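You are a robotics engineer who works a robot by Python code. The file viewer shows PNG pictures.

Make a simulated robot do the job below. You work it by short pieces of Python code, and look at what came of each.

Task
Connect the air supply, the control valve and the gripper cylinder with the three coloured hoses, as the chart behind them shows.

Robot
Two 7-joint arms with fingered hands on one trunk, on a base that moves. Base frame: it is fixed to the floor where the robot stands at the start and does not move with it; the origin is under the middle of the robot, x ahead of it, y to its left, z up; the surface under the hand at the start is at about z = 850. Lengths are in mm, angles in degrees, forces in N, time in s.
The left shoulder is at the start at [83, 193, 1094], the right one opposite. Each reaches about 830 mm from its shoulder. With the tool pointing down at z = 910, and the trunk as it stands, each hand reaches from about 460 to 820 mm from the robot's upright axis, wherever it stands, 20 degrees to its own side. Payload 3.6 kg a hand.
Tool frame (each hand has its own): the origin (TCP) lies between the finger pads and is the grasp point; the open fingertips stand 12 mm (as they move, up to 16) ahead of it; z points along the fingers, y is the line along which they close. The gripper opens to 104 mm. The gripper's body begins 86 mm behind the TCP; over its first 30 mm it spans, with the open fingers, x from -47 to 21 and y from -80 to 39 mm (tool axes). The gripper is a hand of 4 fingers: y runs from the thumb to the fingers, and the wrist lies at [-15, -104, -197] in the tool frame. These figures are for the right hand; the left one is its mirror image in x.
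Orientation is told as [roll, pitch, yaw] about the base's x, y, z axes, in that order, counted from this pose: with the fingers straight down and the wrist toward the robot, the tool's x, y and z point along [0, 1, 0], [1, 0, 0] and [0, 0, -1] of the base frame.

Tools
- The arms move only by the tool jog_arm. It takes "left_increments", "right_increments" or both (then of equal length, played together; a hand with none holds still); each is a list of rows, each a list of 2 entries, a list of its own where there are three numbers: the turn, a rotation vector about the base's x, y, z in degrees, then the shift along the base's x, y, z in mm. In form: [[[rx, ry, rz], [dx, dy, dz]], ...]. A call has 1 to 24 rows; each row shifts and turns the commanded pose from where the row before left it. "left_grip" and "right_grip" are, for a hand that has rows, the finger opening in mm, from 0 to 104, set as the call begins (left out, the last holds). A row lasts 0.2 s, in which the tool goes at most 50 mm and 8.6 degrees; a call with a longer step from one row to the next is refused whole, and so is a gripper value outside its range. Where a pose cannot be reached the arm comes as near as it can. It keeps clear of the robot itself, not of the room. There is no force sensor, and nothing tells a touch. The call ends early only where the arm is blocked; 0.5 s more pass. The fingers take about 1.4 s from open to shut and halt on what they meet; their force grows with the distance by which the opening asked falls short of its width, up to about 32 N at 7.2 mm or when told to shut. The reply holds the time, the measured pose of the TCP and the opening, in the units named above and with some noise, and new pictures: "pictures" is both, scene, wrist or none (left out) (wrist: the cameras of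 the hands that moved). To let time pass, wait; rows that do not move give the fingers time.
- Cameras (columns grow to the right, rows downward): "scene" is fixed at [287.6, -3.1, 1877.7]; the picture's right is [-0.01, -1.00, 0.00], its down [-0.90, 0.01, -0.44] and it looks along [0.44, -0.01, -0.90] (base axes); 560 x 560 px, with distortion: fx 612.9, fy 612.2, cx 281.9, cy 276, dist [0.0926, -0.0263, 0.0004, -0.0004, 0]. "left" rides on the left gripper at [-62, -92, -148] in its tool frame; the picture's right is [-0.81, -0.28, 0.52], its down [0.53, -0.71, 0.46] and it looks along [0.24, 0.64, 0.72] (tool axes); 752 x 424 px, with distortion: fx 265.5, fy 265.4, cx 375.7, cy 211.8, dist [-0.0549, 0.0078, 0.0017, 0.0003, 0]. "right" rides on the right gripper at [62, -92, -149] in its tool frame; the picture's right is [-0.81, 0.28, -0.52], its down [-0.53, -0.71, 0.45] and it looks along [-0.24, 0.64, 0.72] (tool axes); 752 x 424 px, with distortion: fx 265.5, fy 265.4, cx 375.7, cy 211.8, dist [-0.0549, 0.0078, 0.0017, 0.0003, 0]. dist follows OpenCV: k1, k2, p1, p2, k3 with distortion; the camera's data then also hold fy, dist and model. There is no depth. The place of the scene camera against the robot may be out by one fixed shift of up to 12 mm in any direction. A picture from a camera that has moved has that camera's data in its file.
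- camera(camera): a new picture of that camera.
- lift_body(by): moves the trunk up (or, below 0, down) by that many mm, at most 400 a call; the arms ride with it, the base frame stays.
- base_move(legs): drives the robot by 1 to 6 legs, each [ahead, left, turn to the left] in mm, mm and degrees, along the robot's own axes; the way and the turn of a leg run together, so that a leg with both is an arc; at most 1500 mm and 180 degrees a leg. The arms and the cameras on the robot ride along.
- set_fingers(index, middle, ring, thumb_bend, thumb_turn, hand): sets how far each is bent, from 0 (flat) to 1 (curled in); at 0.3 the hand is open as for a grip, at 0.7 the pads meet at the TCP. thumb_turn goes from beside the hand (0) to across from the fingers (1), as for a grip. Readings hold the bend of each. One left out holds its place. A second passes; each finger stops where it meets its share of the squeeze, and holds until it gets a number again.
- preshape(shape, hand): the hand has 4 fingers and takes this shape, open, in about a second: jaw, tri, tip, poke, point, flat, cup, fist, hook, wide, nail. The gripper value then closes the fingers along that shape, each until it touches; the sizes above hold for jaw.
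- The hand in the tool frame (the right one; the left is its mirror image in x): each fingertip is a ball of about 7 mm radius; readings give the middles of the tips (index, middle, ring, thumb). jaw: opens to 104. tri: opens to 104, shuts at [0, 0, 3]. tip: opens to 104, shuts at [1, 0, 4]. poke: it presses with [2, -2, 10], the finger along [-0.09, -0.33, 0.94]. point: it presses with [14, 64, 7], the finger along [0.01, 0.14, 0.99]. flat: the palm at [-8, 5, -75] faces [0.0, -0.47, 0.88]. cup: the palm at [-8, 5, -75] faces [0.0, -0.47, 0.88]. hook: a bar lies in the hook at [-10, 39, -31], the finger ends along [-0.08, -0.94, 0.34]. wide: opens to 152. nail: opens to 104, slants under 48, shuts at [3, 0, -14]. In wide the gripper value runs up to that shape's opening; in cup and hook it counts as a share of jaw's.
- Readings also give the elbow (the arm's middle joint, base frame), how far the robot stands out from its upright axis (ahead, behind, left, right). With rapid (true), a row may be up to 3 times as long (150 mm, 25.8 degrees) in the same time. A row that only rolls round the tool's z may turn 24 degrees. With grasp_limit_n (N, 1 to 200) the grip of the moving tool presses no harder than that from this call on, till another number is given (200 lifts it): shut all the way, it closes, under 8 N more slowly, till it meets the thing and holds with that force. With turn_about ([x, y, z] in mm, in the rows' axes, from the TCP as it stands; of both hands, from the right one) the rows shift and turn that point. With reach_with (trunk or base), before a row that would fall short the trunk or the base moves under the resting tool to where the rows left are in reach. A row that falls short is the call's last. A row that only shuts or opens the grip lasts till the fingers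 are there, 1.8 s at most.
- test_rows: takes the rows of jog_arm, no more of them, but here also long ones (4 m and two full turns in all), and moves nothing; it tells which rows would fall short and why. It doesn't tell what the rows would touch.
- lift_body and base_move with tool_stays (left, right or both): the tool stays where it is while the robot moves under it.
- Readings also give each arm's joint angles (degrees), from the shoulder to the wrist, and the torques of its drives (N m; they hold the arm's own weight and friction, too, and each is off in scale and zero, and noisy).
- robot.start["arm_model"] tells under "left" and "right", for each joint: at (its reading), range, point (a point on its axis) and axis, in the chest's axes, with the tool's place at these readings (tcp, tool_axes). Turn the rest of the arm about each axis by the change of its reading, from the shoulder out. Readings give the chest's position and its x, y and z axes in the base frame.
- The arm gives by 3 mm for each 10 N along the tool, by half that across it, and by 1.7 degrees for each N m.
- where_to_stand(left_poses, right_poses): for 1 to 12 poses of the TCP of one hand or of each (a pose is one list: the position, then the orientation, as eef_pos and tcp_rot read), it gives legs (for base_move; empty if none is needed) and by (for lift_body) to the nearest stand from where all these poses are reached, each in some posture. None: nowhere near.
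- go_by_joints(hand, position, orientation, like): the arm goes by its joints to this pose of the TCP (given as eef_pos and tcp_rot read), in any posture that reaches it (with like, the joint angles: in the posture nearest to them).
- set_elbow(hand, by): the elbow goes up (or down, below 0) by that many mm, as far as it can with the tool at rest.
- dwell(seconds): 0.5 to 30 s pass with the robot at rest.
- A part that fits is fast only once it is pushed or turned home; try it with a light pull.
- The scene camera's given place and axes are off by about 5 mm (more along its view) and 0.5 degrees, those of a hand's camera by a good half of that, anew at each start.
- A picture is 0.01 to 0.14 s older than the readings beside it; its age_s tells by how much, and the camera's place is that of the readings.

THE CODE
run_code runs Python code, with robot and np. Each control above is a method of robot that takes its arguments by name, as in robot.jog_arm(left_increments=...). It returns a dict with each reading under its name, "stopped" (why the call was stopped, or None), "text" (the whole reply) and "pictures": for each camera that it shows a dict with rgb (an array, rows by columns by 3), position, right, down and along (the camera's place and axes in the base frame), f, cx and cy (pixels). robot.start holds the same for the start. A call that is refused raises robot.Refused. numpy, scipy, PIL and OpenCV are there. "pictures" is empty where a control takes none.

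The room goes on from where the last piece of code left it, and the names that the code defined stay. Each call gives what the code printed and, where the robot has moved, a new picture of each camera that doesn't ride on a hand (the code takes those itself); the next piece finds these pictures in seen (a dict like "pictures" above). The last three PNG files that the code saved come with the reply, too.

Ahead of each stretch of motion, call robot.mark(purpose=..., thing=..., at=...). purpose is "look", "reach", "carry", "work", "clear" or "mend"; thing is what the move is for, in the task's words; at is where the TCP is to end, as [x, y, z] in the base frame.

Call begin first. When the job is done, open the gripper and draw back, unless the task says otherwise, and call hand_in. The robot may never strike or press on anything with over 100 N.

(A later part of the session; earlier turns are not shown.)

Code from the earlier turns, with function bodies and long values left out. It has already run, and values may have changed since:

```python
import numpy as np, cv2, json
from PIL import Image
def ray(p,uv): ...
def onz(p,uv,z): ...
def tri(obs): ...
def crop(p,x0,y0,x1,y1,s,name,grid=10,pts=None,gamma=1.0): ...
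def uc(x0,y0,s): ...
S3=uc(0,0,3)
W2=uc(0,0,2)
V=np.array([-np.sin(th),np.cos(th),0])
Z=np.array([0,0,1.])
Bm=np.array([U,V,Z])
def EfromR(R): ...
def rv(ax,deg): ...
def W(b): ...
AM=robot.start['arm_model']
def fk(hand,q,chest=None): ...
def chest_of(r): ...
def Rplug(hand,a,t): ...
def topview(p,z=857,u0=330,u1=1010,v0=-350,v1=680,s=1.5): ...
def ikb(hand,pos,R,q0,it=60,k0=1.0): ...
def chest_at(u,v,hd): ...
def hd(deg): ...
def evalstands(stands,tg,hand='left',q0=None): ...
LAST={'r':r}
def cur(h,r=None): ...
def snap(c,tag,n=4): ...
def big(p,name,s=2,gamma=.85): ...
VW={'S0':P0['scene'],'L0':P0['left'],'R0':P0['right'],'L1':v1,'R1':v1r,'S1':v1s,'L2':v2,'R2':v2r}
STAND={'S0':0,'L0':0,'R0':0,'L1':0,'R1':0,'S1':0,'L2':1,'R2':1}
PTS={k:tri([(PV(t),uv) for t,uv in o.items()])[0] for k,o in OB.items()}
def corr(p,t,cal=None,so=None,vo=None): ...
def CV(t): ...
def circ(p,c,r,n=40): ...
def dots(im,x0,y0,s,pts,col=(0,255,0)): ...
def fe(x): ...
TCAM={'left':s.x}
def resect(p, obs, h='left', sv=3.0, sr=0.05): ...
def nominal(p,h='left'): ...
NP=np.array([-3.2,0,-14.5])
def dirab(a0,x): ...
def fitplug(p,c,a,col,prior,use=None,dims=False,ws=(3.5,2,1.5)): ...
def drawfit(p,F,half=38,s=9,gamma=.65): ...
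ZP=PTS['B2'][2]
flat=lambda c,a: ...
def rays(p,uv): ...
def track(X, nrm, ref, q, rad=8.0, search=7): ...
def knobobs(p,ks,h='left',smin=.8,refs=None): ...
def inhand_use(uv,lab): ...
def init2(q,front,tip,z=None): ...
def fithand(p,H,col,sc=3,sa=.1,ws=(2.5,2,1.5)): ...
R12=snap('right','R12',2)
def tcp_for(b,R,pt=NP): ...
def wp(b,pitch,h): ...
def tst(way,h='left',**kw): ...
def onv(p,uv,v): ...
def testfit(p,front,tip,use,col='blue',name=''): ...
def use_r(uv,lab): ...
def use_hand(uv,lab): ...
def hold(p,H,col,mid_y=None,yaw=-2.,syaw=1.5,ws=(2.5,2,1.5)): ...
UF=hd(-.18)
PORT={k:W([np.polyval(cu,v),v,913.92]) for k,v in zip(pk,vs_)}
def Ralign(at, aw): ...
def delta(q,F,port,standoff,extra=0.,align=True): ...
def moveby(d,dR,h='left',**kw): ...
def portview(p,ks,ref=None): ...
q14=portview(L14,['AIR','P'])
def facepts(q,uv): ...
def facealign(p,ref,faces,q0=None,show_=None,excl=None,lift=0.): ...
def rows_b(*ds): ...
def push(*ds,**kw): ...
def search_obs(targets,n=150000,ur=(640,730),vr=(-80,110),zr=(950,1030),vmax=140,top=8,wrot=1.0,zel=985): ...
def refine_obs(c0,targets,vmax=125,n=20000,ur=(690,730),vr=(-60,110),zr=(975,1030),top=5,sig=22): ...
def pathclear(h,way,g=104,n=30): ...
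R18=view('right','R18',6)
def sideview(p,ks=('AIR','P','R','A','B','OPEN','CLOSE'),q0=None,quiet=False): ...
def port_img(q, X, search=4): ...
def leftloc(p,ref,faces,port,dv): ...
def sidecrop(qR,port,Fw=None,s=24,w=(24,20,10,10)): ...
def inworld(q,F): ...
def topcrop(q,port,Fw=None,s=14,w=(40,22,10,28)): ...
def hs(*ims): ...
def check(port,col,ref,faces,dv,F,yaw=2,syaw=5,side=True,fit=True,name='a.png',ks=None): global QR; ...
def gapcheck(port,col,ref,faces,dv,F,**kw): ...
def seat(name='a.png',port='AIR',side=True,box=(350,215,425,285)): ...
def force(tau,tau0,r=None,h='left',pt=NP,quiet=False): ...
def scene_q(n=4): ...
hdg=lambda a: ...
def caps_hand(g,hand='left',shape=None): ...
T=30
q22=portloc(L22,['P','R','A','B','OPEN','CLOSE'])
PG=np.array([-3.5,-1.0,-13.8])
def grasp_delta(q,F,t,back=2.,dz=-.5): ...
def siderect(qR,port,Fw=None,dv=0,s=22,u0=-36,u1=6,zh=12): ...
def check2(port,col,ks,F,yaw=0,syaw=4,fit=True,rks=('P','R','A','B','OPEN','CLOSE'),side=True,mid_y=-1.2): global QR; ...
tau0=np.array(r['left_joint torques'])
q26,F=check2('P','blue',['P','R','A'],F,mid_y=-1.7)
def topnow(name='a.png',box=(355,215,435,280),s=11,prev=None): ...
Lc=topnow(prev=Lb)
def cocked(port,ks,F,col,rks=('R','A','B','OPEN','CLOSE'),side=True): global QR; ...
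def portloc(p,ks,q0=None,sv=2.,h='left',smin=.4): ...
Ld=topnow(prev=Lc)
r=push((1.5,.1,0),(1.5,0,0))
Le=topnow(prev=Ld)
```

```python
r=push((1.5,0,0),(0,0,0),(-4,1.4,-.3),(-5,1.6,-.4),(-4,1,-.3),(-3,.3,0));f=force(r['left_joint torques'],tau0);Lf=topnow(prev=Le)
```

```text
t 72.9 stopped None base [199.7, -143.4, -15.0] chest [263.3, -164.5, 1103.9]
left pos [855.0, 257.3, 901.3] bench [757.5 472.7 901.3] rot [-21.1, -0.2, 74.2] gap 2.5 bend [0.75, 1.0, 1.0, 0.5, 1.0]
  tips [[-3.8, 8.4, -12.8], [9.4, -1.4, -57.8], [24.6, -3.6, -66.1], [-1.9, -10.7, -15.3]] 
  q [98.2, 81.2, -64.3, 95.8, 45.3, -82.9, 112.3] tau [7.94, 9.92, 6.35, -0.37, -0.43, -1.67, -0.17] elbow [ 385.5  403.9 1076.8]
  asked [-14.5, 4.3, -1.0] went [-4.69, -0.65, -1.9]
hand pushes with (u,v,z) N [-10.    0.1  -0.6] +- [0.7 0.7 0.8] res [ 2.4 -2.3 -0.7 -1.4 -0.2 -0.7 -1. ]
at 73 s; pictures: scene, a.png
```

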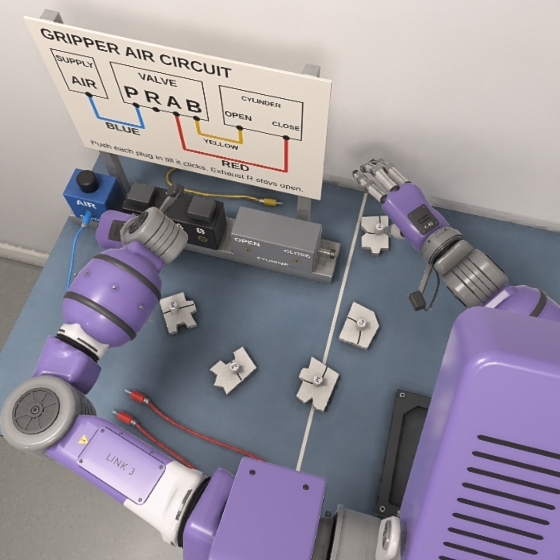

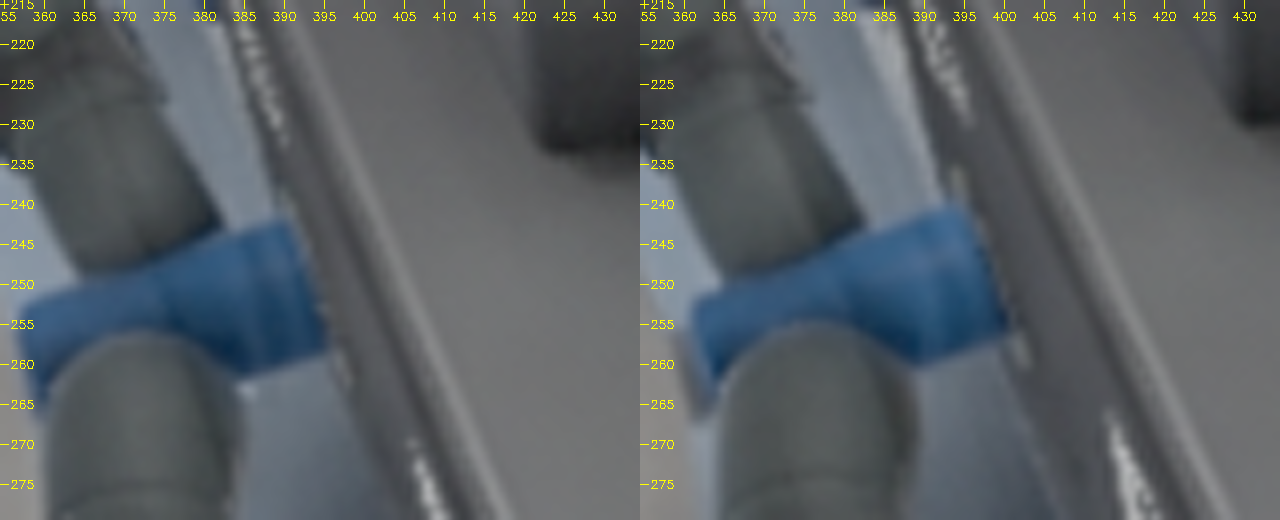

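```python
def vline(obs):
    A=np.zeros((2,2));b=np.zeros(2);L_=[]
    for q,uv in obs:
        o,d=ray(q,uv);o=(Bm@o)[:2];d=(Bm@d)[:2];d/=np.linalg.norm(d);M=np.eye(2)-np.outer(d,d);A+=M;b+=M@o;L_.append((o,M))
    X=np.linalg.solve(A,b);return X,[round(float(np.linalg.norm(M@(X-o))),1) for o,M in L_]
C2=uc(260,60,8);Cs=uc(280,50,6);CR0=uc(240,50,7);qS=corr(VW['S0'],'S');q18r=sideview(R18,quiet=True)
print('post back-right',vline([(CV('L2'),C2(440,315)),(CV('L2'),C2(585,800)),(CV('R0'),CR0(372,256)),(qS,Cs(243,98)),(q22,W2(1332,35)),(q18r,W2(494,497))]))
print('post front-left',vline([(CV('L2'),C2(212,110)),(CV('R0'),CR0(287,178)),(q22,W2(1243,22)),(q22,W2(1141,228)),(qS,Cs(107,880))]))
print('chart corner',Bm@tri([(CV('L2'),np.array(C2(300,135))),(q22,np.array(W2(1448,44))),(q18r,np.array(W2(600,356)))])[0])
print('bench back edge',[Bm@onz(CV('L7'),W2(*x),851.5) for x in[(900,179),(1200,258),(600,112)]],Bm@onz(CV('R2'),W2(674,568),851.5))
print('skirting foot',Bm@onz(qS,S3(100,797),0),Bm@onz(CV('R2'),W2(505,846),0),Bm@onz(CV('R2'),W2(458,798),0),Bm@onz(q14,W2(858,450),0))
print('rail back corner',Bm@tri([(q18r,np.array(W2(423,686))),(CV('L7'),np.array(W2(575,180)))])[0],'rod end',Bm@tri([(q18r,np.array(W2(358,588))),(CV('L7'),np.array(W2(478,154)))])[0])
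FY=fitplug(qS,W([912,254,ZP]),hd(-84),'yellow',flat,ws=(3,2,1.5));print('near yellow',Bm@(FY['c']-12*FY['a']),hdg(FY['a']),FY['n'],FY['rms'])
FY2=fitplug(CV('L2'),PTS['Yf']-V*12,hd(-84),'yellow',flat,ws=(3,2,1.5));print('far yellow',Bm@(FY2['c']-12*FY2['a']),hdg(FY2['a']),FY2['n'],FY2['rms'])
Image.fromarray(hs(drawfit(qS,FY,24,12),drawfit(CV('L2'),FY2,24,12))).save('a.png')
ims=[topview(x,z=ZP,u0=820,u1=1000,v0=-20,v1=520,s=2.9) for x in(qS,CV('L0'),CV('L2'),CV('R2'))];Image.fromarray(np.vstack(ims)).save('b.png')
```

```text
post back-right (array([867. , 174.6]), [0.5, 0.7, 0.5, 0.4, 0.5, 0.7])
post front-left (array([848.8, 194.4]), [0.5, 0.7, 0.1, 0.6, 0.3])
chart corner [ 844.1  154.7 1009. ]
bench back edge [array([986. , -26.2, 851.5]), array([ 986.6, -189.9,  851.5]), array([981.9, 295.5, 851.5])] [ 984.2 -425.5  851.5]
skirting foot [ 990.  1136.8    0. ] [ 994.6 -568.3   -0. ] [ 991.5 -441.1    0. ] [1000.1 1241.2    0. ]
rail back corner [841.5 105.6 883.5] rod end [797.8 110.4 916.9]
near yellow [912.8 265.5 857.5] -83.00711004375675 48 0.0844463262733773
far yellow [950.8 270.3 857.5] -83.7199704573349 45 0.1291188834539156
at 73 s; pictures: a.png
```

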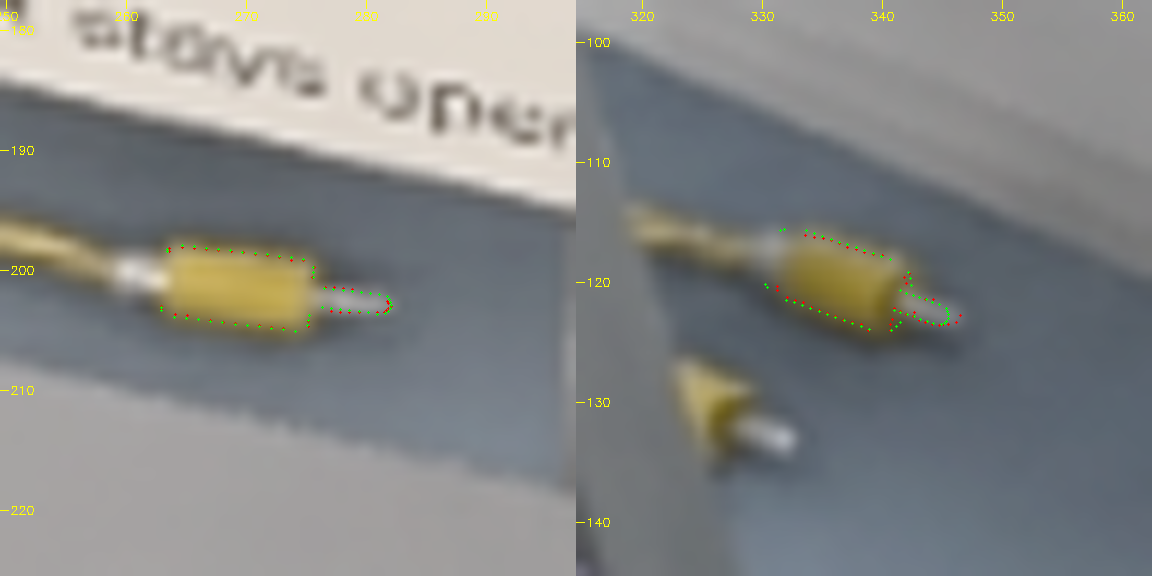

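```python
BOX=dict(wall=([996,-2000,0],[1200,2000,3000]),post=([848,174.3,850],[867.8,195,1278]),chart=([843.5,154.3,1008],[849,574,1278]),
 cyl=([770,147,850],[829,294,957]),valve=([770,324,850],[829,490,983]),air=([771,521,850],[829,601,993]),rail=([770,107,850],[846,616,881]),rod=([787,109,905],[809,147,928]),
 piece=([838,18,850],[935,82,863]),knob=([888,38,850],[905,54,885]))
def arm_spheres(hand,q,chest):
    p,R,pts,axs=fk(hand,q,chest);e,w=pts[3],pts[5];a5=axs[4]*np.sign(axs[4]@(w-e));C=[];Rr=[]
    for s,r_ in[(50,44),(75,50),(100,56),(125,55),(150,45),(190,36),(235,36)]:C.append(w-a5*s);Rr.append(r_)
    for s in(-18,0,18):C.append(w+axs[5]*s);Rr.append(42)
    for s in(-14,14):C.append(e+axs[3]*s);Rr.append(50)
    return np.array(C),np.array(Rr,float)
qs=scene_q();im=crop(qs,0,190,230,470,5,None,0);rN=LAST['r'];p,R=cur('left');Pc,Rr=caps_hand(11);keep=Rr<50;Ca,Ra=arm_spheres('left',rN['left_joint angles'],chest_of(rN))
for c,r_ in zip(Ca,Ra):dots(im,0,190,5,circ(qs,c,r_,70))
for c,r_ in zip(Pc[keep]@R.T+p,Rr[keep]):dots(im,0,190,5,circ(qs,c,r_,20),(255,255,0))
Image.fromarray(im).save('a.png')
q=dict(CV('R2'),rgb=R12['rgb']);rr=R12['r'];p,R=cur('left',rr);im=crop(q,0,60,150,200,8,None,0,gamma=.7)
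for c,r_ in zip(Pc[keep]@R.T+p,Rr[keep]):dots(im,0,60,8,circ(q,c,r_,30),(255,255,0))
Image.fromarray(im).save('b.png')
```

```text
at 73 s; pictures: a.png, b.png
```

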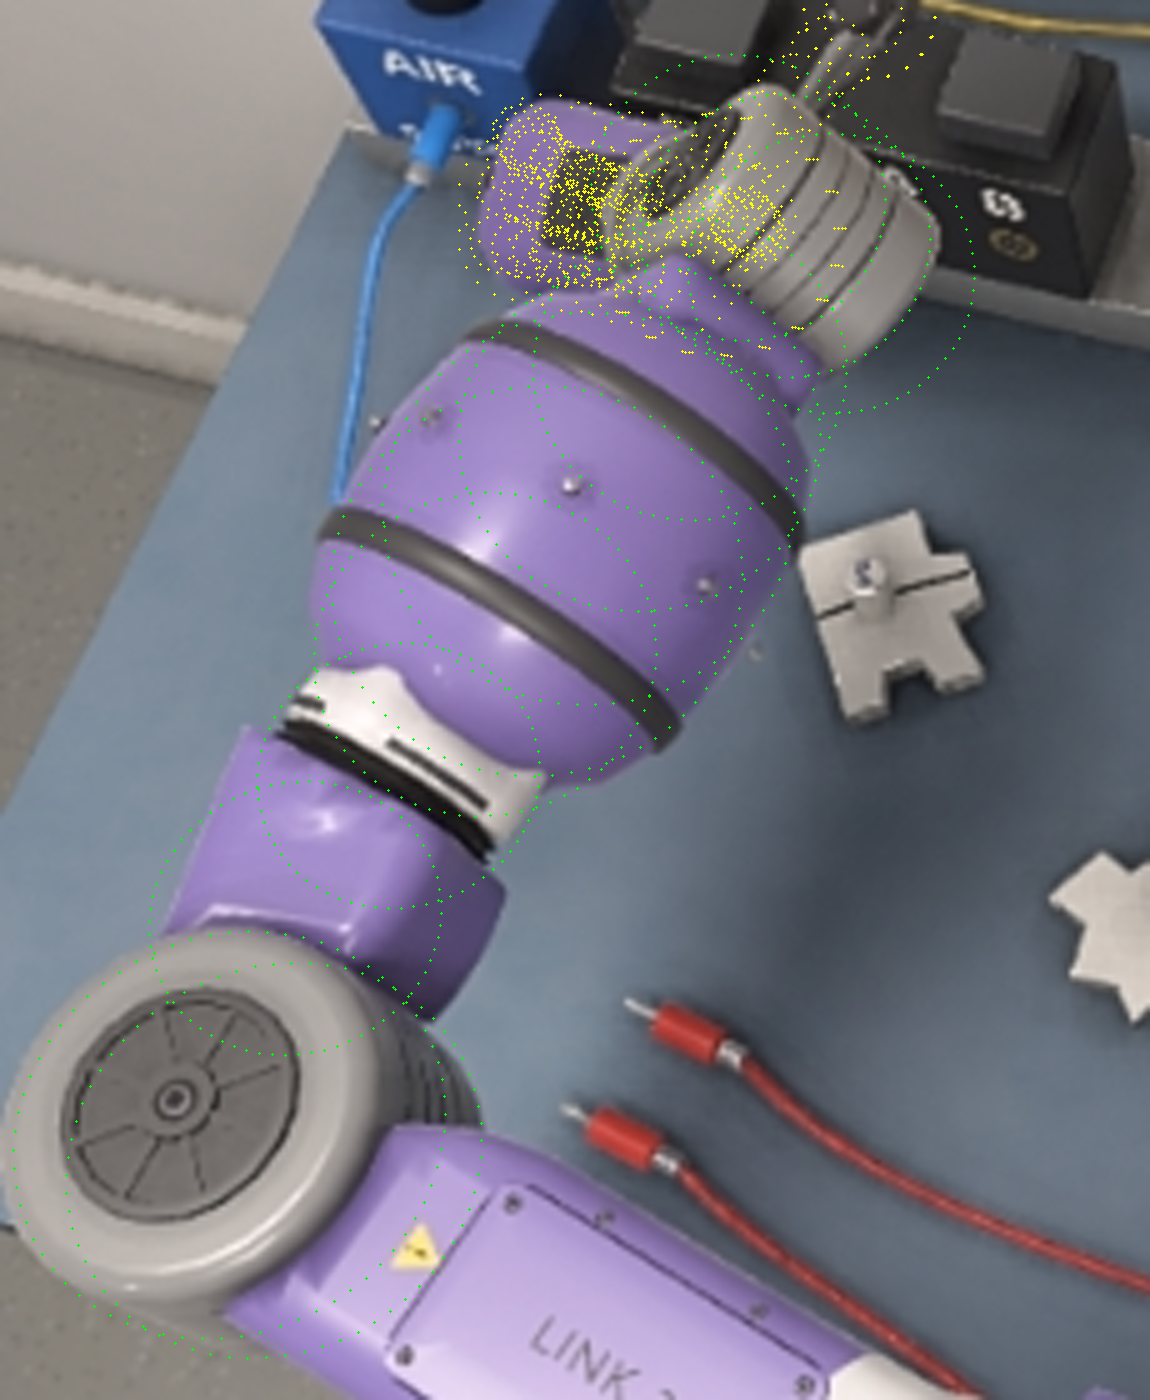

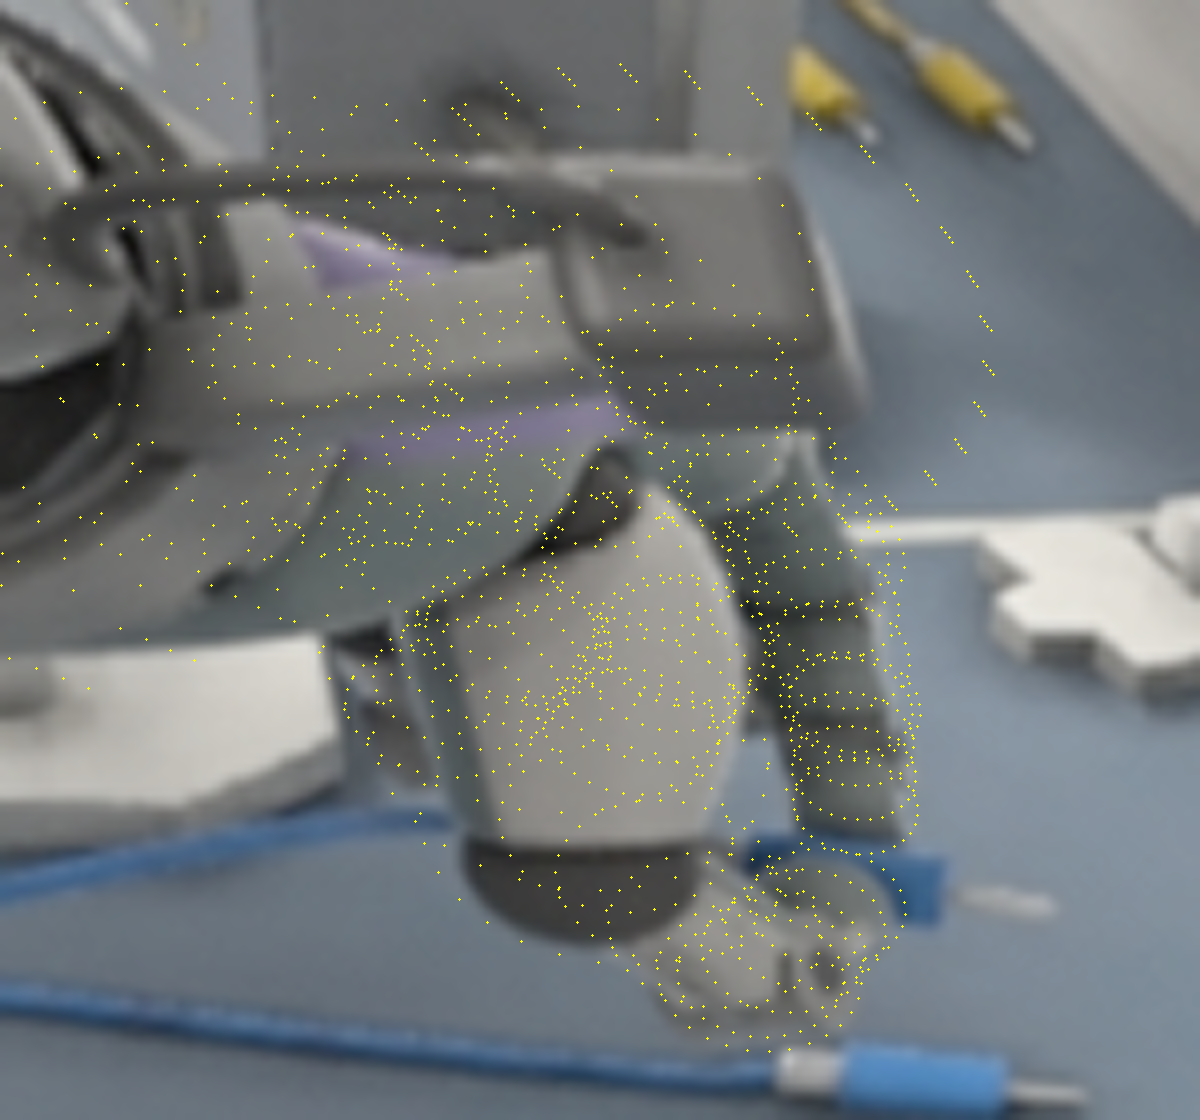

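```python
import inspect
p,R=cur('left')
robot.mark(purpose='clear',thing='blue hose plug in port P',at=[float(x) for x in p+W([-22,-15,75])-W([0,0,0])])
r=push((2.5,0,0),(2,0,0),(0,0,0),left_grip=24)
print(r['left_finger_gap'])
Lp=snap('left','Lx',2);big(Lp,'a.png')
```

```text
t 74.0 stopped None base [199.5, -143.3, -14.9] chest [262.9, -163.9, 1105.7]
left pos [855.7, 258.6, 901.1] bench [757.8 474.2 901.1] rot [-21.1, -0.2, 74.4] gap 27.4 bend [0.71, 0.97, 0.99, 0.5, 1.0]
  tips [[-2.9, 19.5, -12.6], [9.4, -3.1, -52.9], [25.7, -5.3, -60.5], [-1.5, -24.6, -14.7]] 
  q [98.1, 80.8, -64.2, 95.3, 45.2, -82.9, 112.1] tau [9.54, 6.99, 8.38, 0.48, -0.75, 0.31, 0.01] elbow [ 384.3  409.5 1073.5]
  asked [4.5, 0.0, 0.0] went [0.33, 1.44, -0.2]
27.4
at 74 s; pictures: scene, a.png
```

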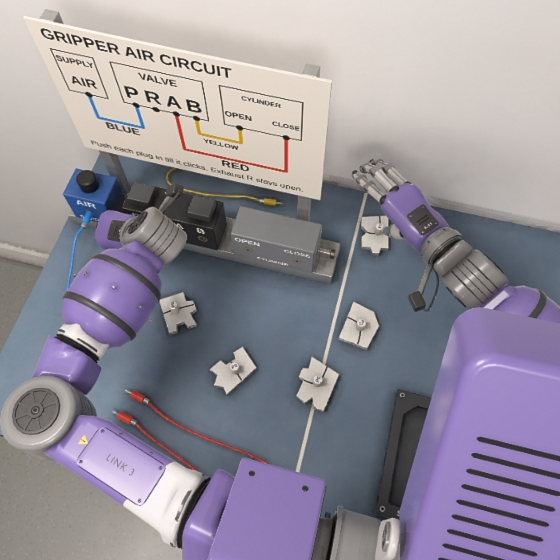

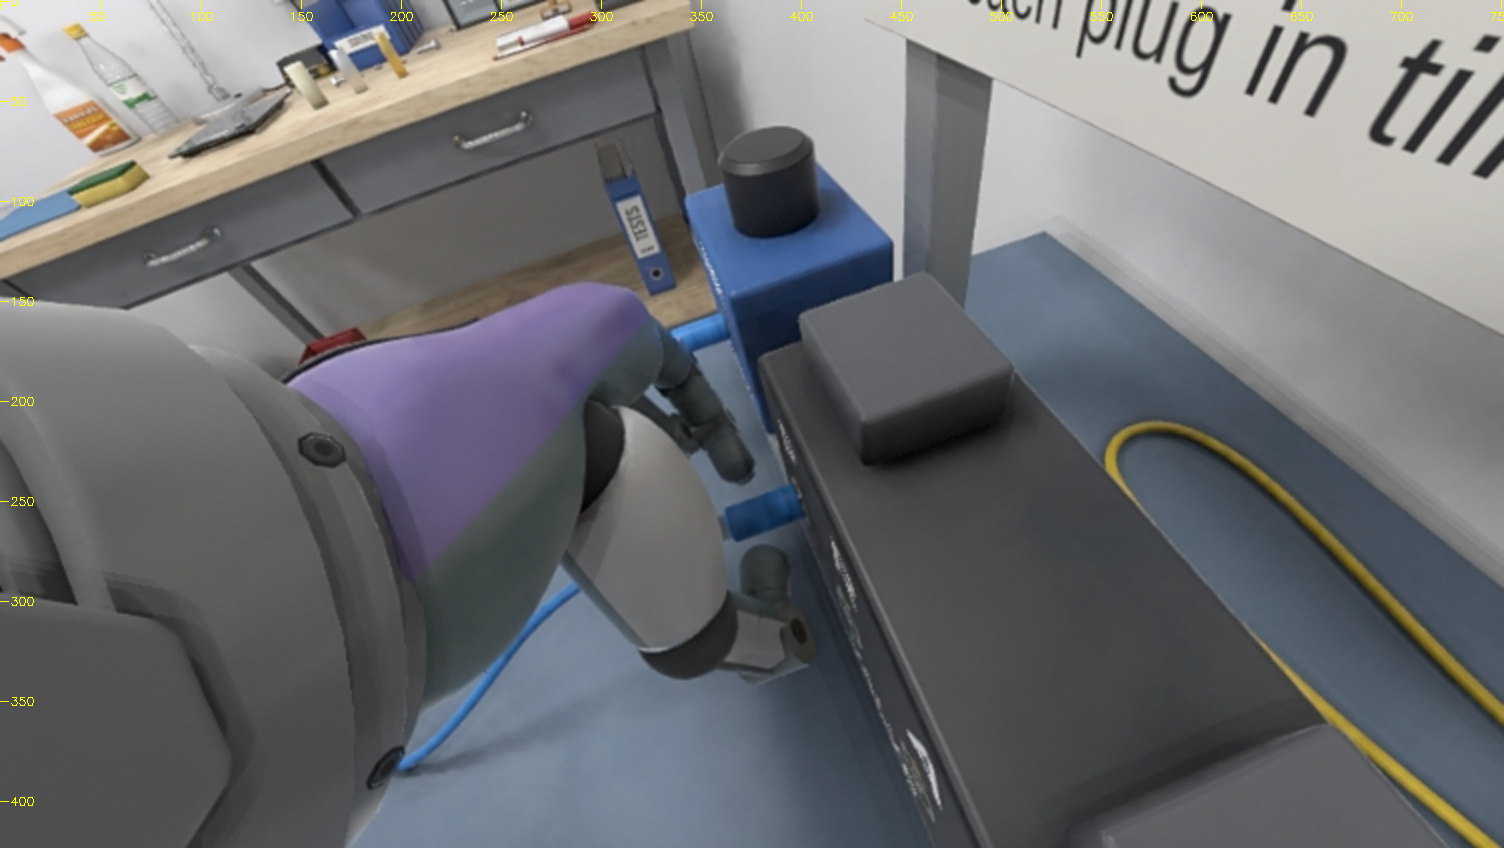

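```python
print(FY['c']@Bm.T,FY['a']@Bm.T,FY2['c']@Bm.T,FY2['a']@Bm.T,PG,NP,T)
print(AM['left']['range'])
def hand_sph(g,hand='left'):
    P_,Rr=caps_hand(g,hand);keep=Rr<50;P_,Rr=P_[keep],Rr[keep].copy();Rr[(np.abs(P_[:,0])>60)&(Rr==20)]=16;return P_,Rr
def dist_boxes(X,Rr,boxes=None):
    return {k:(np.linalg.norm(np.maximum(np.maximum(np.array(lo)-X,X-np.array(hi)),0),axis=-1)-Rr).min(-1) for k,(lo,hi) in (boxes or BOX).items()}
Ub,Vb=Bm[0],Bm[1]
res=[]
Ph,Rh=hand_sph(18);Ph=np.r_[Ph,[[15,-104,-197]]];Rh=np.r_[Rh,48]
for psi in range(0,46,5):
  for t in range(25,71,5):
    for roll in (-10,-5,0,5,10):
      for off in (0,5):
        R=rv(Z,psi)@rv(Vb,roll)@Rplug('left',-Vb,-t)
        tgt=FY['c']-(12-off)*FY['a']+Z*.5-R@PG
        X=(Ph@R.T+tgt)@Bm.T;d=dist_boxes(X,Rh);m=Ph[:,2]<-19;d['table']=(X[m,2]-Rh[m]-851.5).min()+8
        k=min(d,key=d.get);res.append((d[k],psi,t,roll,off,k,{a:round(b) for a,b in d.items() if b<25}))
res.sort(key=lambda x:-x[0])
for x in res[:14]:print(x)
print()
for x in [x for x in res if x[3]==0][:14]:print(x)
```

```text
[914.2 253.6 857.5] [ 0.1 -1.   0. ] [952.2 258.3 857.5] [ 0.1 -1.  -0. ] [ -3.5  -1.  -13.8] [ -3.2   0.  -14.5] 30
[[-66.0, 170.0], [-23.0, 147.0], [-147.0, 147.0], [2.0, 144.0], [-164.0, 164.0], [-115.0, 115.0], [-172.0, 172.0]]
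(np.float64(11.03774492542459), 45, 40, 0, 5, 'table', {'wall': 16, 'post': 13, 'table': 11})
(np.float64(11.037692386995445), 45, 40, 0, 0, 'table', {'wall': 16, 'post': 12, 'table': 11})
(np.float64(10.69447141699834), 40, 45, 0, 5, 'table', {'wall': 15, 'post': 12, 'table': 11})
(np.float64(10.69447141699834), 45, 45, 0, 5, 'table', {'wall': 12, 'post': 21, 'table': 11})
(np.float64(10.694418878569195), 45, 45, 0, 0, 'table', {'wall': 13, 'post': 19, 'table': 11})
(np.float64(10.475552017518865), 40, 45, 0, 0, 'post', {'wall': 15, 'post': 10, 'table': 11})
(np.float64(10.322855291516362), 35, 50, 0, 5, 'table', {'wall': 15, 'post': 11, 'knob': 21, 'table': 10})
(np.float64(10.322855291516362), 40, 50, 0, 5, 'table', {'wall': 12, 'post': 19, 'table': 10})
(np.float64(10.322802753087217), 40, 50, 0, 0, 'table', {'wall': 12, 'post': 18, 'table': 10})
(np.float64(9.925724772081253), 35, 55, 0, 5, 'table', {'wall': 12, 'post': 17, 'piece': 13, 'knob': 13, 'table': 10})
(np.float64(9.925672233652108), 35, 55, 0, 0, 'table', {'wall': 13, 'post': 16, 'piece': 13, 'knob': 17, 'table': 10})
(np.float64(9.839280819385976), 45, 50, 0, 0, 'wall', {'wall': 10, 'post': 25, 'table': 10})
(np.float64(9.799524560960322), 40, 55, 0, 0, 'wall', {'wall': 10, 'post': 22, 'piece': 13, 'table': 10})
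(np.float64(9.230549950574414), 45, 50, 0, 5, 'wall', {'wall': 9, 'post': 23, 'table': 10})

(np.float64(11.03774492542459), 45, 40, 0, 5, 'table', {'wall': 16, 'post': 13, 'table': 11})
(np.float64(11.037692386995445), 45, 40, 0, 0, 'table', {'wall': 16, 'post': 12, 'table': 11})
(np.float64(10.69447141699834), 40, 45, 0, 5, 'table', {'wall': 15, 'post': 12, 'table': 11})
(np.float64(10.69447141699834), 45, 45, 0, 5, 'table', {'wall': 12, 'post': 21, 'table': 11})
(np.float64(10.694418878569195), 45, 45, 0, 0, 'table', {'wall': 13, 'post': 19, 'table': 11})
(np.float64(10.475552017518865), 40, 45, 0, 0, 'post', {'wall': 15, 'post': 10, 'table': 11})
(np.float64(10.322855291516362), 35, 50, 0, 5, 'table', {'wall': 15, 'post': 11, 'knob': 21, 'table': 10})
(np.float64(10.322855291516362), 40, 50, 0, 5, 'table', {'wall': 12, 'post': 19, 'table': 10})
(np.float64(10.322802753087217), 40, 50, 0, 0, 'table', {'wall': 12, 'post': 18, 'table': 10})
(np.float64(9.925724772081253), 35, 55, 0, 5, 'table', {'wall': 12, 'post': 17, 'piece': 13, 'knob': 13, 'table': 10})
(np.float64(9.925672233652108), 35, 55, 0, 0, 'table', {'wall': 13, 'post': 16, 'piece': 13, 'knob': 17, 'table': 10})
(np.float64(9.839280819385976), 45, 50, 0, 0, 'wall', {'wall': 10, 'post': 25, 'table': 10})
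(np.float64(9.799524560960322), 40, 55, 0, 0, 'wall', {'wall': 10, 'post': 22, 'piece': 13, 'table': 10})
(np.float64(9.230549950574414), 45, 50, 0, 5, 'wall', {'wall': 9, 'post': 23, 'table': 10})
at 74 s; pictures: none, as the robot has not moved
```

```python
def ypose(psi,t,off=0,dz=.5):
    R=rv(Z,psi)@Rplug('left',-Vb,-t);return FY['c']-(12-off)*FY['a']+Z*dz-R@PG,R
ch=chest_of(LAST['r']);qn=np.array(LAST['r']['left_joint angles'])
rng=np.random.default_rng(0)
def postures(p,R,ch,hand='left',n=60,seed=None,spread=35,k0=0):
    seed=qn if seed is None else np.array(seed);lo,hi=np.array(AM[hand]['range']).T
    q0=np.clip(seed+rng.normal(0,spread,(n,7)),lo+2,hi-2)
    q,e,m,pts=ikb(hand,np.tile(ch[1].T@(p-ch[0]),(n,1)),np.tile(ch[1].T@R,(n,1,1)),q0,it=80,k0=k0)
    ok=e<1;return q[ok],m[ok]
def armclear(q,ch,hand='left'):
    C,Rr=arm_spheres(hand,q,ch);d=dist_boxes(C@Bm.T,Rr);k=min(d,key=d.get);return round(float(d[k])),k
for psi,t in[(30,55),(35,50),(35,55),(40,45),(40,50),(45,45)]:
    p,R=ypose(psi,t);print(psi,t,'tcp',Bm@p,'wrist',Bm@(p+R@[15,-104,-197]),'cam',Bm@(p+R@TCAM['left']),'rpy',EfromR(R))
    qs,ms=postures(p,R,ch);o=np.argsort(qs[:,2]);last=None
    for q,m in zip(qs[o],ms[o]):
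        if last is not None and np.abs(q-last).max()<14:continue
        last=q;el=Bm@fk('left',q,ch)[2][3];print('   ',np.round(q).tolist(),'margin %.0f'%m,'elbow',np.round(el).tolist(),armclear(q,ch))
```

```text
30 55 tcp [907.  277.5 852.9] wrist [893.3  93.2 978.2] cam [906.2  97.3 890.4] rpy [55.   0.  14.8]
    [122.0, 11.0, -132.0, 33.0, 63.0, -82.0, 44.0] margin 15 elbow [623.0, 141.0, 1072.0] (-3, 'chart')
    [119.0, 13.0, -118.0, 33.0, 50.0, -86.0, 42.0] margin 29 elbow [621.0, 150.0, 1060.0] (-5, 'chart')
    [115.0, 14.0, -103.0, 33.0, 37.0, -88.0, 39.0] margin 27 elbow [618.0, 154.0, 1047.0] (-6, 'chart')
    [111.0, 15.0, -89.0, 33.0, 23.0, -91.0, 35.0] margin 24 elbow [616.0, 156.0, 1033.0] (-10, 'cyl')
    [107.0, 14.0, -74.0, 33.0, 10.0, -92.0, 31.0] margin 23 elbow [613.0, 154.0, 1019.0] (-16, 'cyl')
    [104.0, 13.0, -59.0, 33.0, -5.0, -92.0, 26.0] margin 23 elbow [610.0, 148.0, 1006.0] (-22, 'cyl')
    [100.0, 10.0, -44.0, 33.0, -20.0, -91.0, 22.0] margin 24 elbow [608.0, 139.0, 993.0] (-23, 'cyl')
    [98.0, -10.0, 33.0, 33.0, -94.0, -73.0, 10.0] margin 13 elbow [605.0, 65.0, 987.0] (-1, 'rod')
35 50 tcp [906.2 276.6 851.8] wrist [902.1 101.2 989.9] cam [919.  100.1 902.7] rpy [50.   0.  19.8]
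    [122.0, 8.0, -135.0, 26.0, 71.0, -81.0, 44.0] margin 12 elbow [624.0, 130.0, 1067.0] (-8, 'chart')
    [119.0, 10.0, -119.0, 26.0, 56.0, -84.0, 42.0] margin 24 elbow [623.0, 136.0, 1058.0] (-10, 'chart')
    [116.0, 12.0, -103.0, 26.0, 41.0, -87.0, 40.0] margin 24 elbow [621.0, 139.0, 1049.0] (-11, 'chart')
    [113.0, 12.0, -89.0, 26.0, 28.0, -89.0, 37.0] margin 24 elbow [619.0, 140.0, 1040.0] (-11, 'chart')
    [109.0, 11.0, -71.0, 26.0, 11.0, -90.0, 33.0] margin 24 elbow [617.0, 138.0, 1028.0] (-9, 'chart')
    [106.0, 10.0, -57.0, 26.0, -3.0, -90.0, 30.0] margin 24 elbow [616.0, 134.0, 1020.0] (-11, 'cyl')
    [106.0, -10.0, 54.0, 26.0, -112.0, -72.0, 18.0] margin 13 elbow [615.0, 71.0, 1019.0] (15, 'rod')
35 55 tcp [905.9 277.  852.9] wrist [908.4  92.2 978.2] cam [920.9  97.3 890.4] rpy [55.   0.  19.8]
40 45 tcp [905.7 275.5 850.7] wrist [ 908.7  110.1 1000.6] cam [930.5 104.7 914.6] rpy [45.   0.  24.8]
    [118.0, 5.0, -134.0, 13.0, 76.0, -80.0, 41.0] margin 11 elbow [623.0, 110.0, 1049.0] (-10, 'chart')
    [117.0, 6.0, -119.0, 13.0, 62.0, -82.0, 40.0] margin 11 elbow [623.0, 111.0, 1048.0] (-11, 'chart')
    [115.0, 6.0, -104.0, 13.0, 46.0, -83.0, 39.0] margin 11 elbow [623.0, 111.0, 1047.0] (-12, 'chart')
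    [114.0, 7.0, -89.0, 13.0, 32.0, -85.0, 38.0] margin 11 elbow [622.0, 111.0, 1046.0] (-12, 'chart')
    [112.0, 6.0, -74.0, 13.0, 17.0, -85.0, 36.0] margin 11 elbow [622.0, 111.0, 1045.0] (-12, 'chart')
    [111.0, 6.0, -56.0, 13.0, 0.0, -86.0, 34.0] margin 11 elbow [622.0, 111.0, 1043.0] (-11, 'chart')
40 50 tcp [905.3 275.9 851.8] wrist [916.4 100.9 989.9] cam [933.4 101.3 902.7] rpy [50.   0.  24.8]
45 45 tcp [904.8 274.8 850.7] wrist [ 922.3  110.3 1000.6] cam [944.5 106.8 914.6] rpy [45.   0.  29.8]
at 74 s; pictures: none, as the robot has not moved
```

```python
print({k:v for k,v in LAST['r'].items() if 'stand' in k.lower() or 'out' in k.lower()})
def gp(u,v,h,t=25):
    a=hd(h);R=Rplug('left',a,t);return W([u,v,ZP])-2*a-Z*.5-R@PG,R
def ip(port,so=10):
    R=Ralign(F['a'],UF);return PORT[port]-UF*so-R@F['tip'],R
tg={'y':ypose(36,50),'regrip':gp(915,-70,-75),'B':ip('B',0),'OPEN':ip('OPEN'),'high':wp([880,80,1400],60,-40),'free':gp(660,170,-30)}
stands=[(u,v,h) for u in(230,270,300,325) for v in(-130,-86,-40,0) for h in(0,-15,-30,-45,-60) if np.hypot(u-413,v+391)>=322]
m,qs,pts=evalstands(stands,tg,q0=qn)
for s,mm,q in zip(stands,m,qs):
    c=chest_at(*s);ac=armclear(q[0],c)
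    if mm[0]>5:print(s,np.round(mm).tolist(),np.round(q[0]).tolist(),'elbow',np.round(Bm@fk('left',q[0],c)[2][3]).tolist(),ac)
```

```text
{"left joints allow a turn about the tool's z of": [70.0, -100.0], 'stands out': [694.0, 279.0, 623.0, 318.0]}
(230, -86, 0) [18.0, 47.0, 11.0, 7.0, 39.0, -23.0] [113.0, 9.0, -89.0, 20.0, 28.0, -87.0, 36.0] elbow [621.0, 127.0, 1039.0] (-9, 'chart')
(230, -86, -15) [15.0, 48.0, 20.0, 4.0, 35.0, -96.0] [113.0, 44.0, -93.0, 57.0, 34.0, -100.0, 47.0] elbow [643.0, 208.0, 1050.0] (-30, 'chart')
(230, -86, -30) [13.0, 36.0, 22.0, 11.0, 30.0, -142.0] [106.0, 70.0, -87.0, 72.0, 35.0, -102.0, 51.0] elbow [651.0, 222.0, 1058.0] (-34, 'chart')
(230, -86, -45) [20.0, 29.0, 1.0, 5.0, 36.0, -98.0] [85.0, 93.0, -75.0, 78.0, 43.0, -95.0, 56.0] elbow [655.0, 205.0, 1094.0] (-34, 'chart')
(230, -86, -60) [36.0, 26.0, 0.0, -44.0, 26.0, -99.0] [77.0, 111.0, -91.0, 78.0, 59.0, -77.0, 63.0] elbow [670.0, 141.0, 1155.0] (-21, 'chart')
(230, -40, 0) [10.0, 40.0, 8.0, 8.0, 38.0, -21.0] [113.0, 1.0, -89.0, 12.0, 28.0, -87.0, 36.0] elbow [620.0, 127.0, 1040.0] (-9, 'chart')
(230, -40, -15) [12.0, 49.0, 12.0, -4.0, 31.0, -99.0] [116.0, 39.0, -98.0, 57.0, 38.0, -103.0, 51.0] elbow [653.0, 228.0, 1056.0] (-36, 'chart')
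(230, -40, -30) [9.0, 38.0, 17.0, 7.0, 26.0, -180.0] [112.0, 66.0, -94.0, 73.0, 38.0, -106.0, 55.0] elbow [666.0, 247.0, 1062.0] (-40, 'chart')
(230, -40, -45) [13.0, 30.0, 3.0, 6.0, 24.0, -178.0] [90.0, 89.0, -76.0, 81.0, 42.0, -102.0, 58.0] elbow [667.0, 237.0, 1083.0] (-41, 'chart')
(230, -40, -60) [31.0, 26.0, -20.0, -64.0, 29.0, -79.0] [75.0, 109.0, -85.0, 82.0, 58.0, -84.0, 66.0] elbow [678.0, 180.0, 1151.0] (-34, 'chart')
(230, 0, -15) [10.0, 47.0, 4.0, 0.0, 28.0, -84.0] [117.0, 34.0, -102.0, 56.0, 43.0, -105.0, 54.0] elbow [662.0, 242.0, 1061.0] (-39, 'chart')
(230, 0, -30) [7.0, 41.0, 13.0, 6.0, 23.0, -176.0] [117.0, 61.0, -101.0, 73.0, 43.0, -108.0, 59.0] elbow [679.0, 263.0, 1071.0] (-46, 'chart')
(230, 0, -45) [8.0, 31.0, 7.0, 2.0, 19.0, -252.0] [96.0, 85.0, -80.0, 82.0, 41.0, -107.0, 60.0] elbow [679.0, 261.0, 1074.0] (-45, 'chart')
(230, 0, -60) [25.0, 26.0, -38.0, -58.0, 32.0, -132.0] [74.0, 107.0, -79.0, 85.0, 58.0, -90.0, 68.0] elbow [686.0, 211.0, 1145.0] (-44, 'chart')
(270, -86, 0) [14.0, 49.0, 10.0, 5.0, 36.0, -86.0] [115.0, 25.0, -97.0, 54.0, 36.0, -101.0, 48.0] elbow [645.0, 213.0, 1052.0] (-32, 'chart')
(270, -86, -15) [10.0, 38.0, 17.0, 6.0, 29.0, -179.0] [117.0, 52.0, -100.0, 74.0, 39.0, -105.0, 55.0] elbow [665.0, 244.0, 1065.0] (-40, 'chart')
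(270, -86, -30) [9.0, 27.0, 15.0, 3.0, 25.0, -231.0] [105.0, 77.0, -87.0, 85.0, 36.0, -106.0, 56.0] elbow [669.0, 251.0, 1065.0] (-41, 'chart')
(270, -86, -45) [19.0, 20.0, -36.0, -20.0, 30.0, -116.0] [79.0, 100.0, -74.0, 90.0, 47.0, -96.0, 63.0] elbow [676.0, 223.0, 1118.0] (-43, 'chart')
(270, -86, -60) [30.0, 18.0, -34.0, -88.0, 24.0, -130.0] [76.0, 117.0, -93.0, 90.0, 58.0, -77.0, 70.0] elbow [691.0, 154.0, 1178.0] (-27, 'chart')
(270, -40, 0) [12.0, 45.0, 6.0, 6.0, 32.0, -78.0] [117.0, 19.0, -101.0, 52.0, 40.0, -103.0, 52.0] elbow [654.0, 230.0, 1057.0] (-36, 'chart')
(270, -40, -15) [8.0, 41.0, 13.0, -17.0, 25.0, -176.0] [122.0, 46.0, -108.0, 74.0, 46.0, -107.0, 61.0] elbow [682.0, 262.0, 1079.0] (-47, 'chart')
(270, -40, -45) [11.0, 21.0, -31.0, -11.0, 16.0, -205.0] [82.0, 96.0, -72.0, 93.0, 46.0, -104.0, 65.0] elbow [689.0, 257.0, 1103.0] (-49, 'chart')
(270, -40, -60) [31.0, 17.0, -57.0, -101.0, 26.0, -110.0] [74.0, 115.0, -87.0, 94.0, 59.0, -84.0, 73.0] elbow [701.0, 191.0, 1175.0] (-40, 'chart')
(270, 0, 0) [11.0, 38.0, 5.0, 1.0, 30.0, -58.0] [118.0, 14.0, -104.0, 50.0, 44.0, -104.0, 54.0] elbow [661.0, 240.0, 1060.0] (-39, 'chart')
(270, 0, -15) [8.0, 42.0, 5.0, -9.0, 23.0, -130.0] [125.0, 40.0, -115.0, 72.0, 53.0, -107.0, 66.0] elbow [695.0, 272.0, 1092.0] (-52, 'chart')
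(270, 0, -60) [25.0, 17.0, -77.0, -68.0, 26.0, -163.0] [71.0, 112.0, -81.0, 96.0, 60.0, -90.0, 76.0] elbow [712.0, 221.0, 1169.0] (-50, 'chart')
(300, -86, 0) [11.0, 44.0, 10.0, 3.0, 32.0, -141.0] [119.0, 31.0, -105.0, 67.0, 42.0, -104.0, 56.0] elbow [665.0, 242.0, 1069.0] (-40, 'chart')
(300, -86, -15) [7.0, 30.0, 12.0, 1.0, 26.0, -287.0] [120.0, 56.0, -105.0, 84.0, 42.0, -108.0, 61.0] elbow [682.0, 264.0, 1077.0] (-47, 'chart')
(300, -86, -30) [6.0, 20.0, 9.0, -17.0, 20.0, -239.0] [102.0, 81.0, -86.0, 94.0, 37.0, -109.0, 59.0] elbow [682.0, 268.0, 1070.0] (-47, 'chart')
(300, -86, -45) [20.0, 14.0, -51.0, -56.0, 26.0, -124.0] [75.0, 105.0, -74.0, 99.0, 49.0, -95.0, 69.0] elbow [693.0, 231.0, 1138.0] (-50, 'chart')
(300, -86, -60) [26.0, 12.0, -68.0, -123.0, 23.0, -144.0] [75.0, 121.0, -95.0, 97.0, 58.0, -77.0, 75.0] elbow [708.0, 160.0, 1194.0] (-30, 'chart')
(300, -40, 0) [10.0, 44.0, 4.0, 4.0, 28.0, -120.0] [123.0, 24.0, -111.0, 66.0, 50.0, -105.0, 61.0] elbow [678.0, 256.0, 1081.0] (-45, 'chart')
(300, -40, -15) [7.0, 34.0, 7.0, -20.0, 21.0, -262.0] [127.0, 49.0, -116.0, 84.0, 51.0, -108.0, 68.0] elbow [703.0, 279.0, 1098.0] (-55, 'chart')
(300, -40, -45) [12.0, 14.0, -68.0, -38.0, 23.0, -213.0] [75.0, 100.0, -69.0, 101.0, 49.0, -103.0, 71.0] elbow [708.0, 267.0, 1122.0] (-56, 'chart')
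(300, -40, -60) [28.0, 11.0, -94.0, -102.0, 25.0, -131.0] [72.0, 119.0, -88.0, 101.0, 59.0, -84.0, 78.0] elbow [719.0, 197.0, 1190.0] (-44, 'chart')
(300, 0, 0) [10.0, 41.0, 4.0, -9.0, 25.0, -84.0] [124.0, 18.0, -115.0, 64.0, 56.0, -105.0, 64.0] elbow [688.0, 265.0, 1089.0] (-49, 'chart')
(300, 0, -15) [8.0, 37.0, 3.0, -19.0, 18.0, -164.0] [131.0, 42.0, -123.0, 82.0, 60.0, -107.0, 73.0] elbow [719.0, 285.0, 1114.0] (-56, 'chart')
(300, 0, -60) [25.0, 11.0, -111.0, -71.0, 22.0, -183.0] [70.0, 116.0, -82.0, 104.0, 61.0, -90.0, 81.0] elbow [731.0, 226.0, 1185.0] (-51, 'chart')
(325, -40, 0) [10.0, 41.0, 3.0, 2.0, 25.0, -151.0] [127.0, 27.0, -118.0, 75.0, 56.0, -105.0, 68.0] elbow [699.0, 270.0, 1103.0] (-53, 'chart')
(325, -40, -15) [7.0, 28.0, 2.0, -32.0, 18.0, -440.0] [132.0, 51.0, -122.0, 91.0, 55.0, -108.0, 73.0] elbow [722.0, 289.0, 1112.0] (-56, 'chart')
(325, -40, -45) [12.0, 9.0, -85.0, -56.0, 20.0, -217.0] [70.0, 104.0, -68.0, 107.0, 51.0, -103.0, 76.0] elbow [725.0, 271.0, 1139.0] (-55, 'chart')
(325, -40, -60) [25.0, 6.0, -123.0, -103.0, 23.0, -151.0] [71.0, 122.0, -90.0, 108.0, 58.0, -84.0, 82.0] elbow [734.0, 200.0, 1202.0] (-51, 'chart')
(325, 0, 0) [10.0, 39.0, 2.0, -22.0, 22.0, -100.0] [130.0, 20.0, -123.0, 73.0, 63.0, -105.0, 71.0] elbow [709.0, 276.0, 1113.0] (-56, 'chart')
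(325, 0, -15) [8.0, 32.0, -10.0, -35.0, 15.0, -194.0] [135.0, 44.0, -128.0, 90.0, 62.0, -107.0, 79.0] elbow [739.0, 295.0, 1126.0] (-55, 'chart')
(325, 0, -60) [26.0, 6.0, -139.0, -84.0, 20.0, -196.0] [68.0, 119.0, -83.0, 110.0, 61.0, -89.0, 85.0] elbow [748.0, 229.0, 1197.0] (-55, 'chart')
at 74 s; pictures: none, as the robot has not moved
```

```python
tg={'y':ypose(36,50),'regrip':gp(915,-70,-75),'B':ip('B',0),'OPEN':ip('OPEN'),'high':wp([880,80,1400],60,-40),'free':gp(660,170,-30)}
stands=[(u,v,h) for u in(140,160,180,200,220,240) for v in(-200,-170,-140,-110) for h in(-10,-20,-30,-45) if np.hypot(u-413,v+391)>=322]
m,qs,pts=evalstands(stands,tg,q0=qn)
for s,mm,q in zip(stands,m,qs):
    c=chest_at(*s);ac=armclear(q[0],c)
    if mm[0]>5 and ac[0]>-12:print(s,np.round(mm).tolist(),np.round(q[0]).tolist(),'elbow',np.round(Bm@fk('left',q[0],c)[2][3]).tolist(),ac)
```

```text
(140, -140, -45) [18.0, 53.0, 16.0, 16.0, 47.0, 3.0] [98.0, 69.0, -74.0, 20.0, 33.0, -72.0, 29.0] elbow [626.0, 44.0, 1042.0] (12, 'chart')
(140, -110, -45) [29.0, 53.0, 16.0, 18.0, 43.0, 4.0] [97.0, 71.0, -75.0, 31.0, 33.0, -80.0, 34.0] elbow [621.0, 88.0, 1046.0] (1, 'chart')
(160, -170, -30) [10.0, 55.0, 31.0, 32.0, 45.0, 7.0] [108.0, 49.0, -78.0, 12.0, 27.0, -71.0, 27.0] elbow [627.0, 33.0, 1040.0] (15, 'chart')
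(160, -170, -45) [32.0, 46.0, 13.0, 12.0, 43.0, -4.0] [91.0, 78.0, -74.0, 34.0, 38.0, -74.0, 33.0] elbow [625.0, 63.0, 1053.0] (7, 'chart')
(160, -140, -30) [26.0, 55.0, 31.0, 28.0, 44.0, 3.0] [107.0, 54.0, -80.0, 28.0, 28.0, -81.0, 33.0] elbow [620.0, 88.0, 1040.0] (1, 'chart')
(160, -140, -45) [35.0, 48.0, 13.0, 13.0, 47.0, 1.0] [92.0, 79.0, -75.0, 41.0, 37.0, -80.0, 37.0] elbow [623.0, 97.0, 1056.0] (-1, 'chart')
(160, -110, -30) [30.0, 55.0, 32.0, 24.0, 42.0, -4.0] [107.0, 53.0, -81.0, 33.0, 29.0, -85.0, 36.0] elbow [620.0, 117.0, 1041.0] (-6, 'chart')
(160, -110, -45) [30.0, 47.0, 13.0, 14.0, 44.0, 1.0] [93.0, 79.0, -75.0, 46.0, 37.0, -85.0, 40.0] elbow [624.0, 125.0, 1057.0] (-9, 'chart')
(180, -140, -20) [26.0, 56.0, 31.0, 18.0, 42.0, 1.0] [110.0, 41.0, -83.0, 28.0, 27.0, -83.0, 34.0] elbow [619.0, 102.0, 1039.0] (-2, 'chart')
(180, -140, -30) [28.0, 49.0, 28.0, 26.0, 42.0, -4.0] [105.0, 62.0, -80.0, 45.0, 30.0, -87.0, 38.0] elbow [622.0, 131.0, 1044.0] (-10, 'chart')
(180, -140, -45) [32.0, 43.0, 9.0, 9.0, 43.0, -9.0] [89.0, 85.0, -75.0, 53.0, 40.0, -83.0, 43.0] elbow [627.0, 123.0, 1070.0] (-8, 'chart')
(180, -110, -20) [28.0, 57.0, 26.0, 13.0, 41.0, -18.0] [110.0, 41.0, -84.0, 32.0, 28.0, -87.0, 37.0] elbow [621.0, 128.0, 1040.0] (-9, 'chart')
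(200, -140, -10) [15.0, 58.0, 22.0, 10.0, 41.0, 0.0] [112.0, 24.0, -85.0, 17.0, 27.0, -80.0, 32.0] elbow [620.0, 84.0, 1039.0] (2, 'chart')
(200, -110, -10) [21.0, 56.0, 18.0, 6.0, 40.0, -16.0] [112.0, 24.0, -86.0, 23.0, 27.0, -85.0, 35.0] elbow [620.0, 115.0, 1039.0] (-6, 'chart')
at 74 s; pictures: none, as the robot has not moved
```

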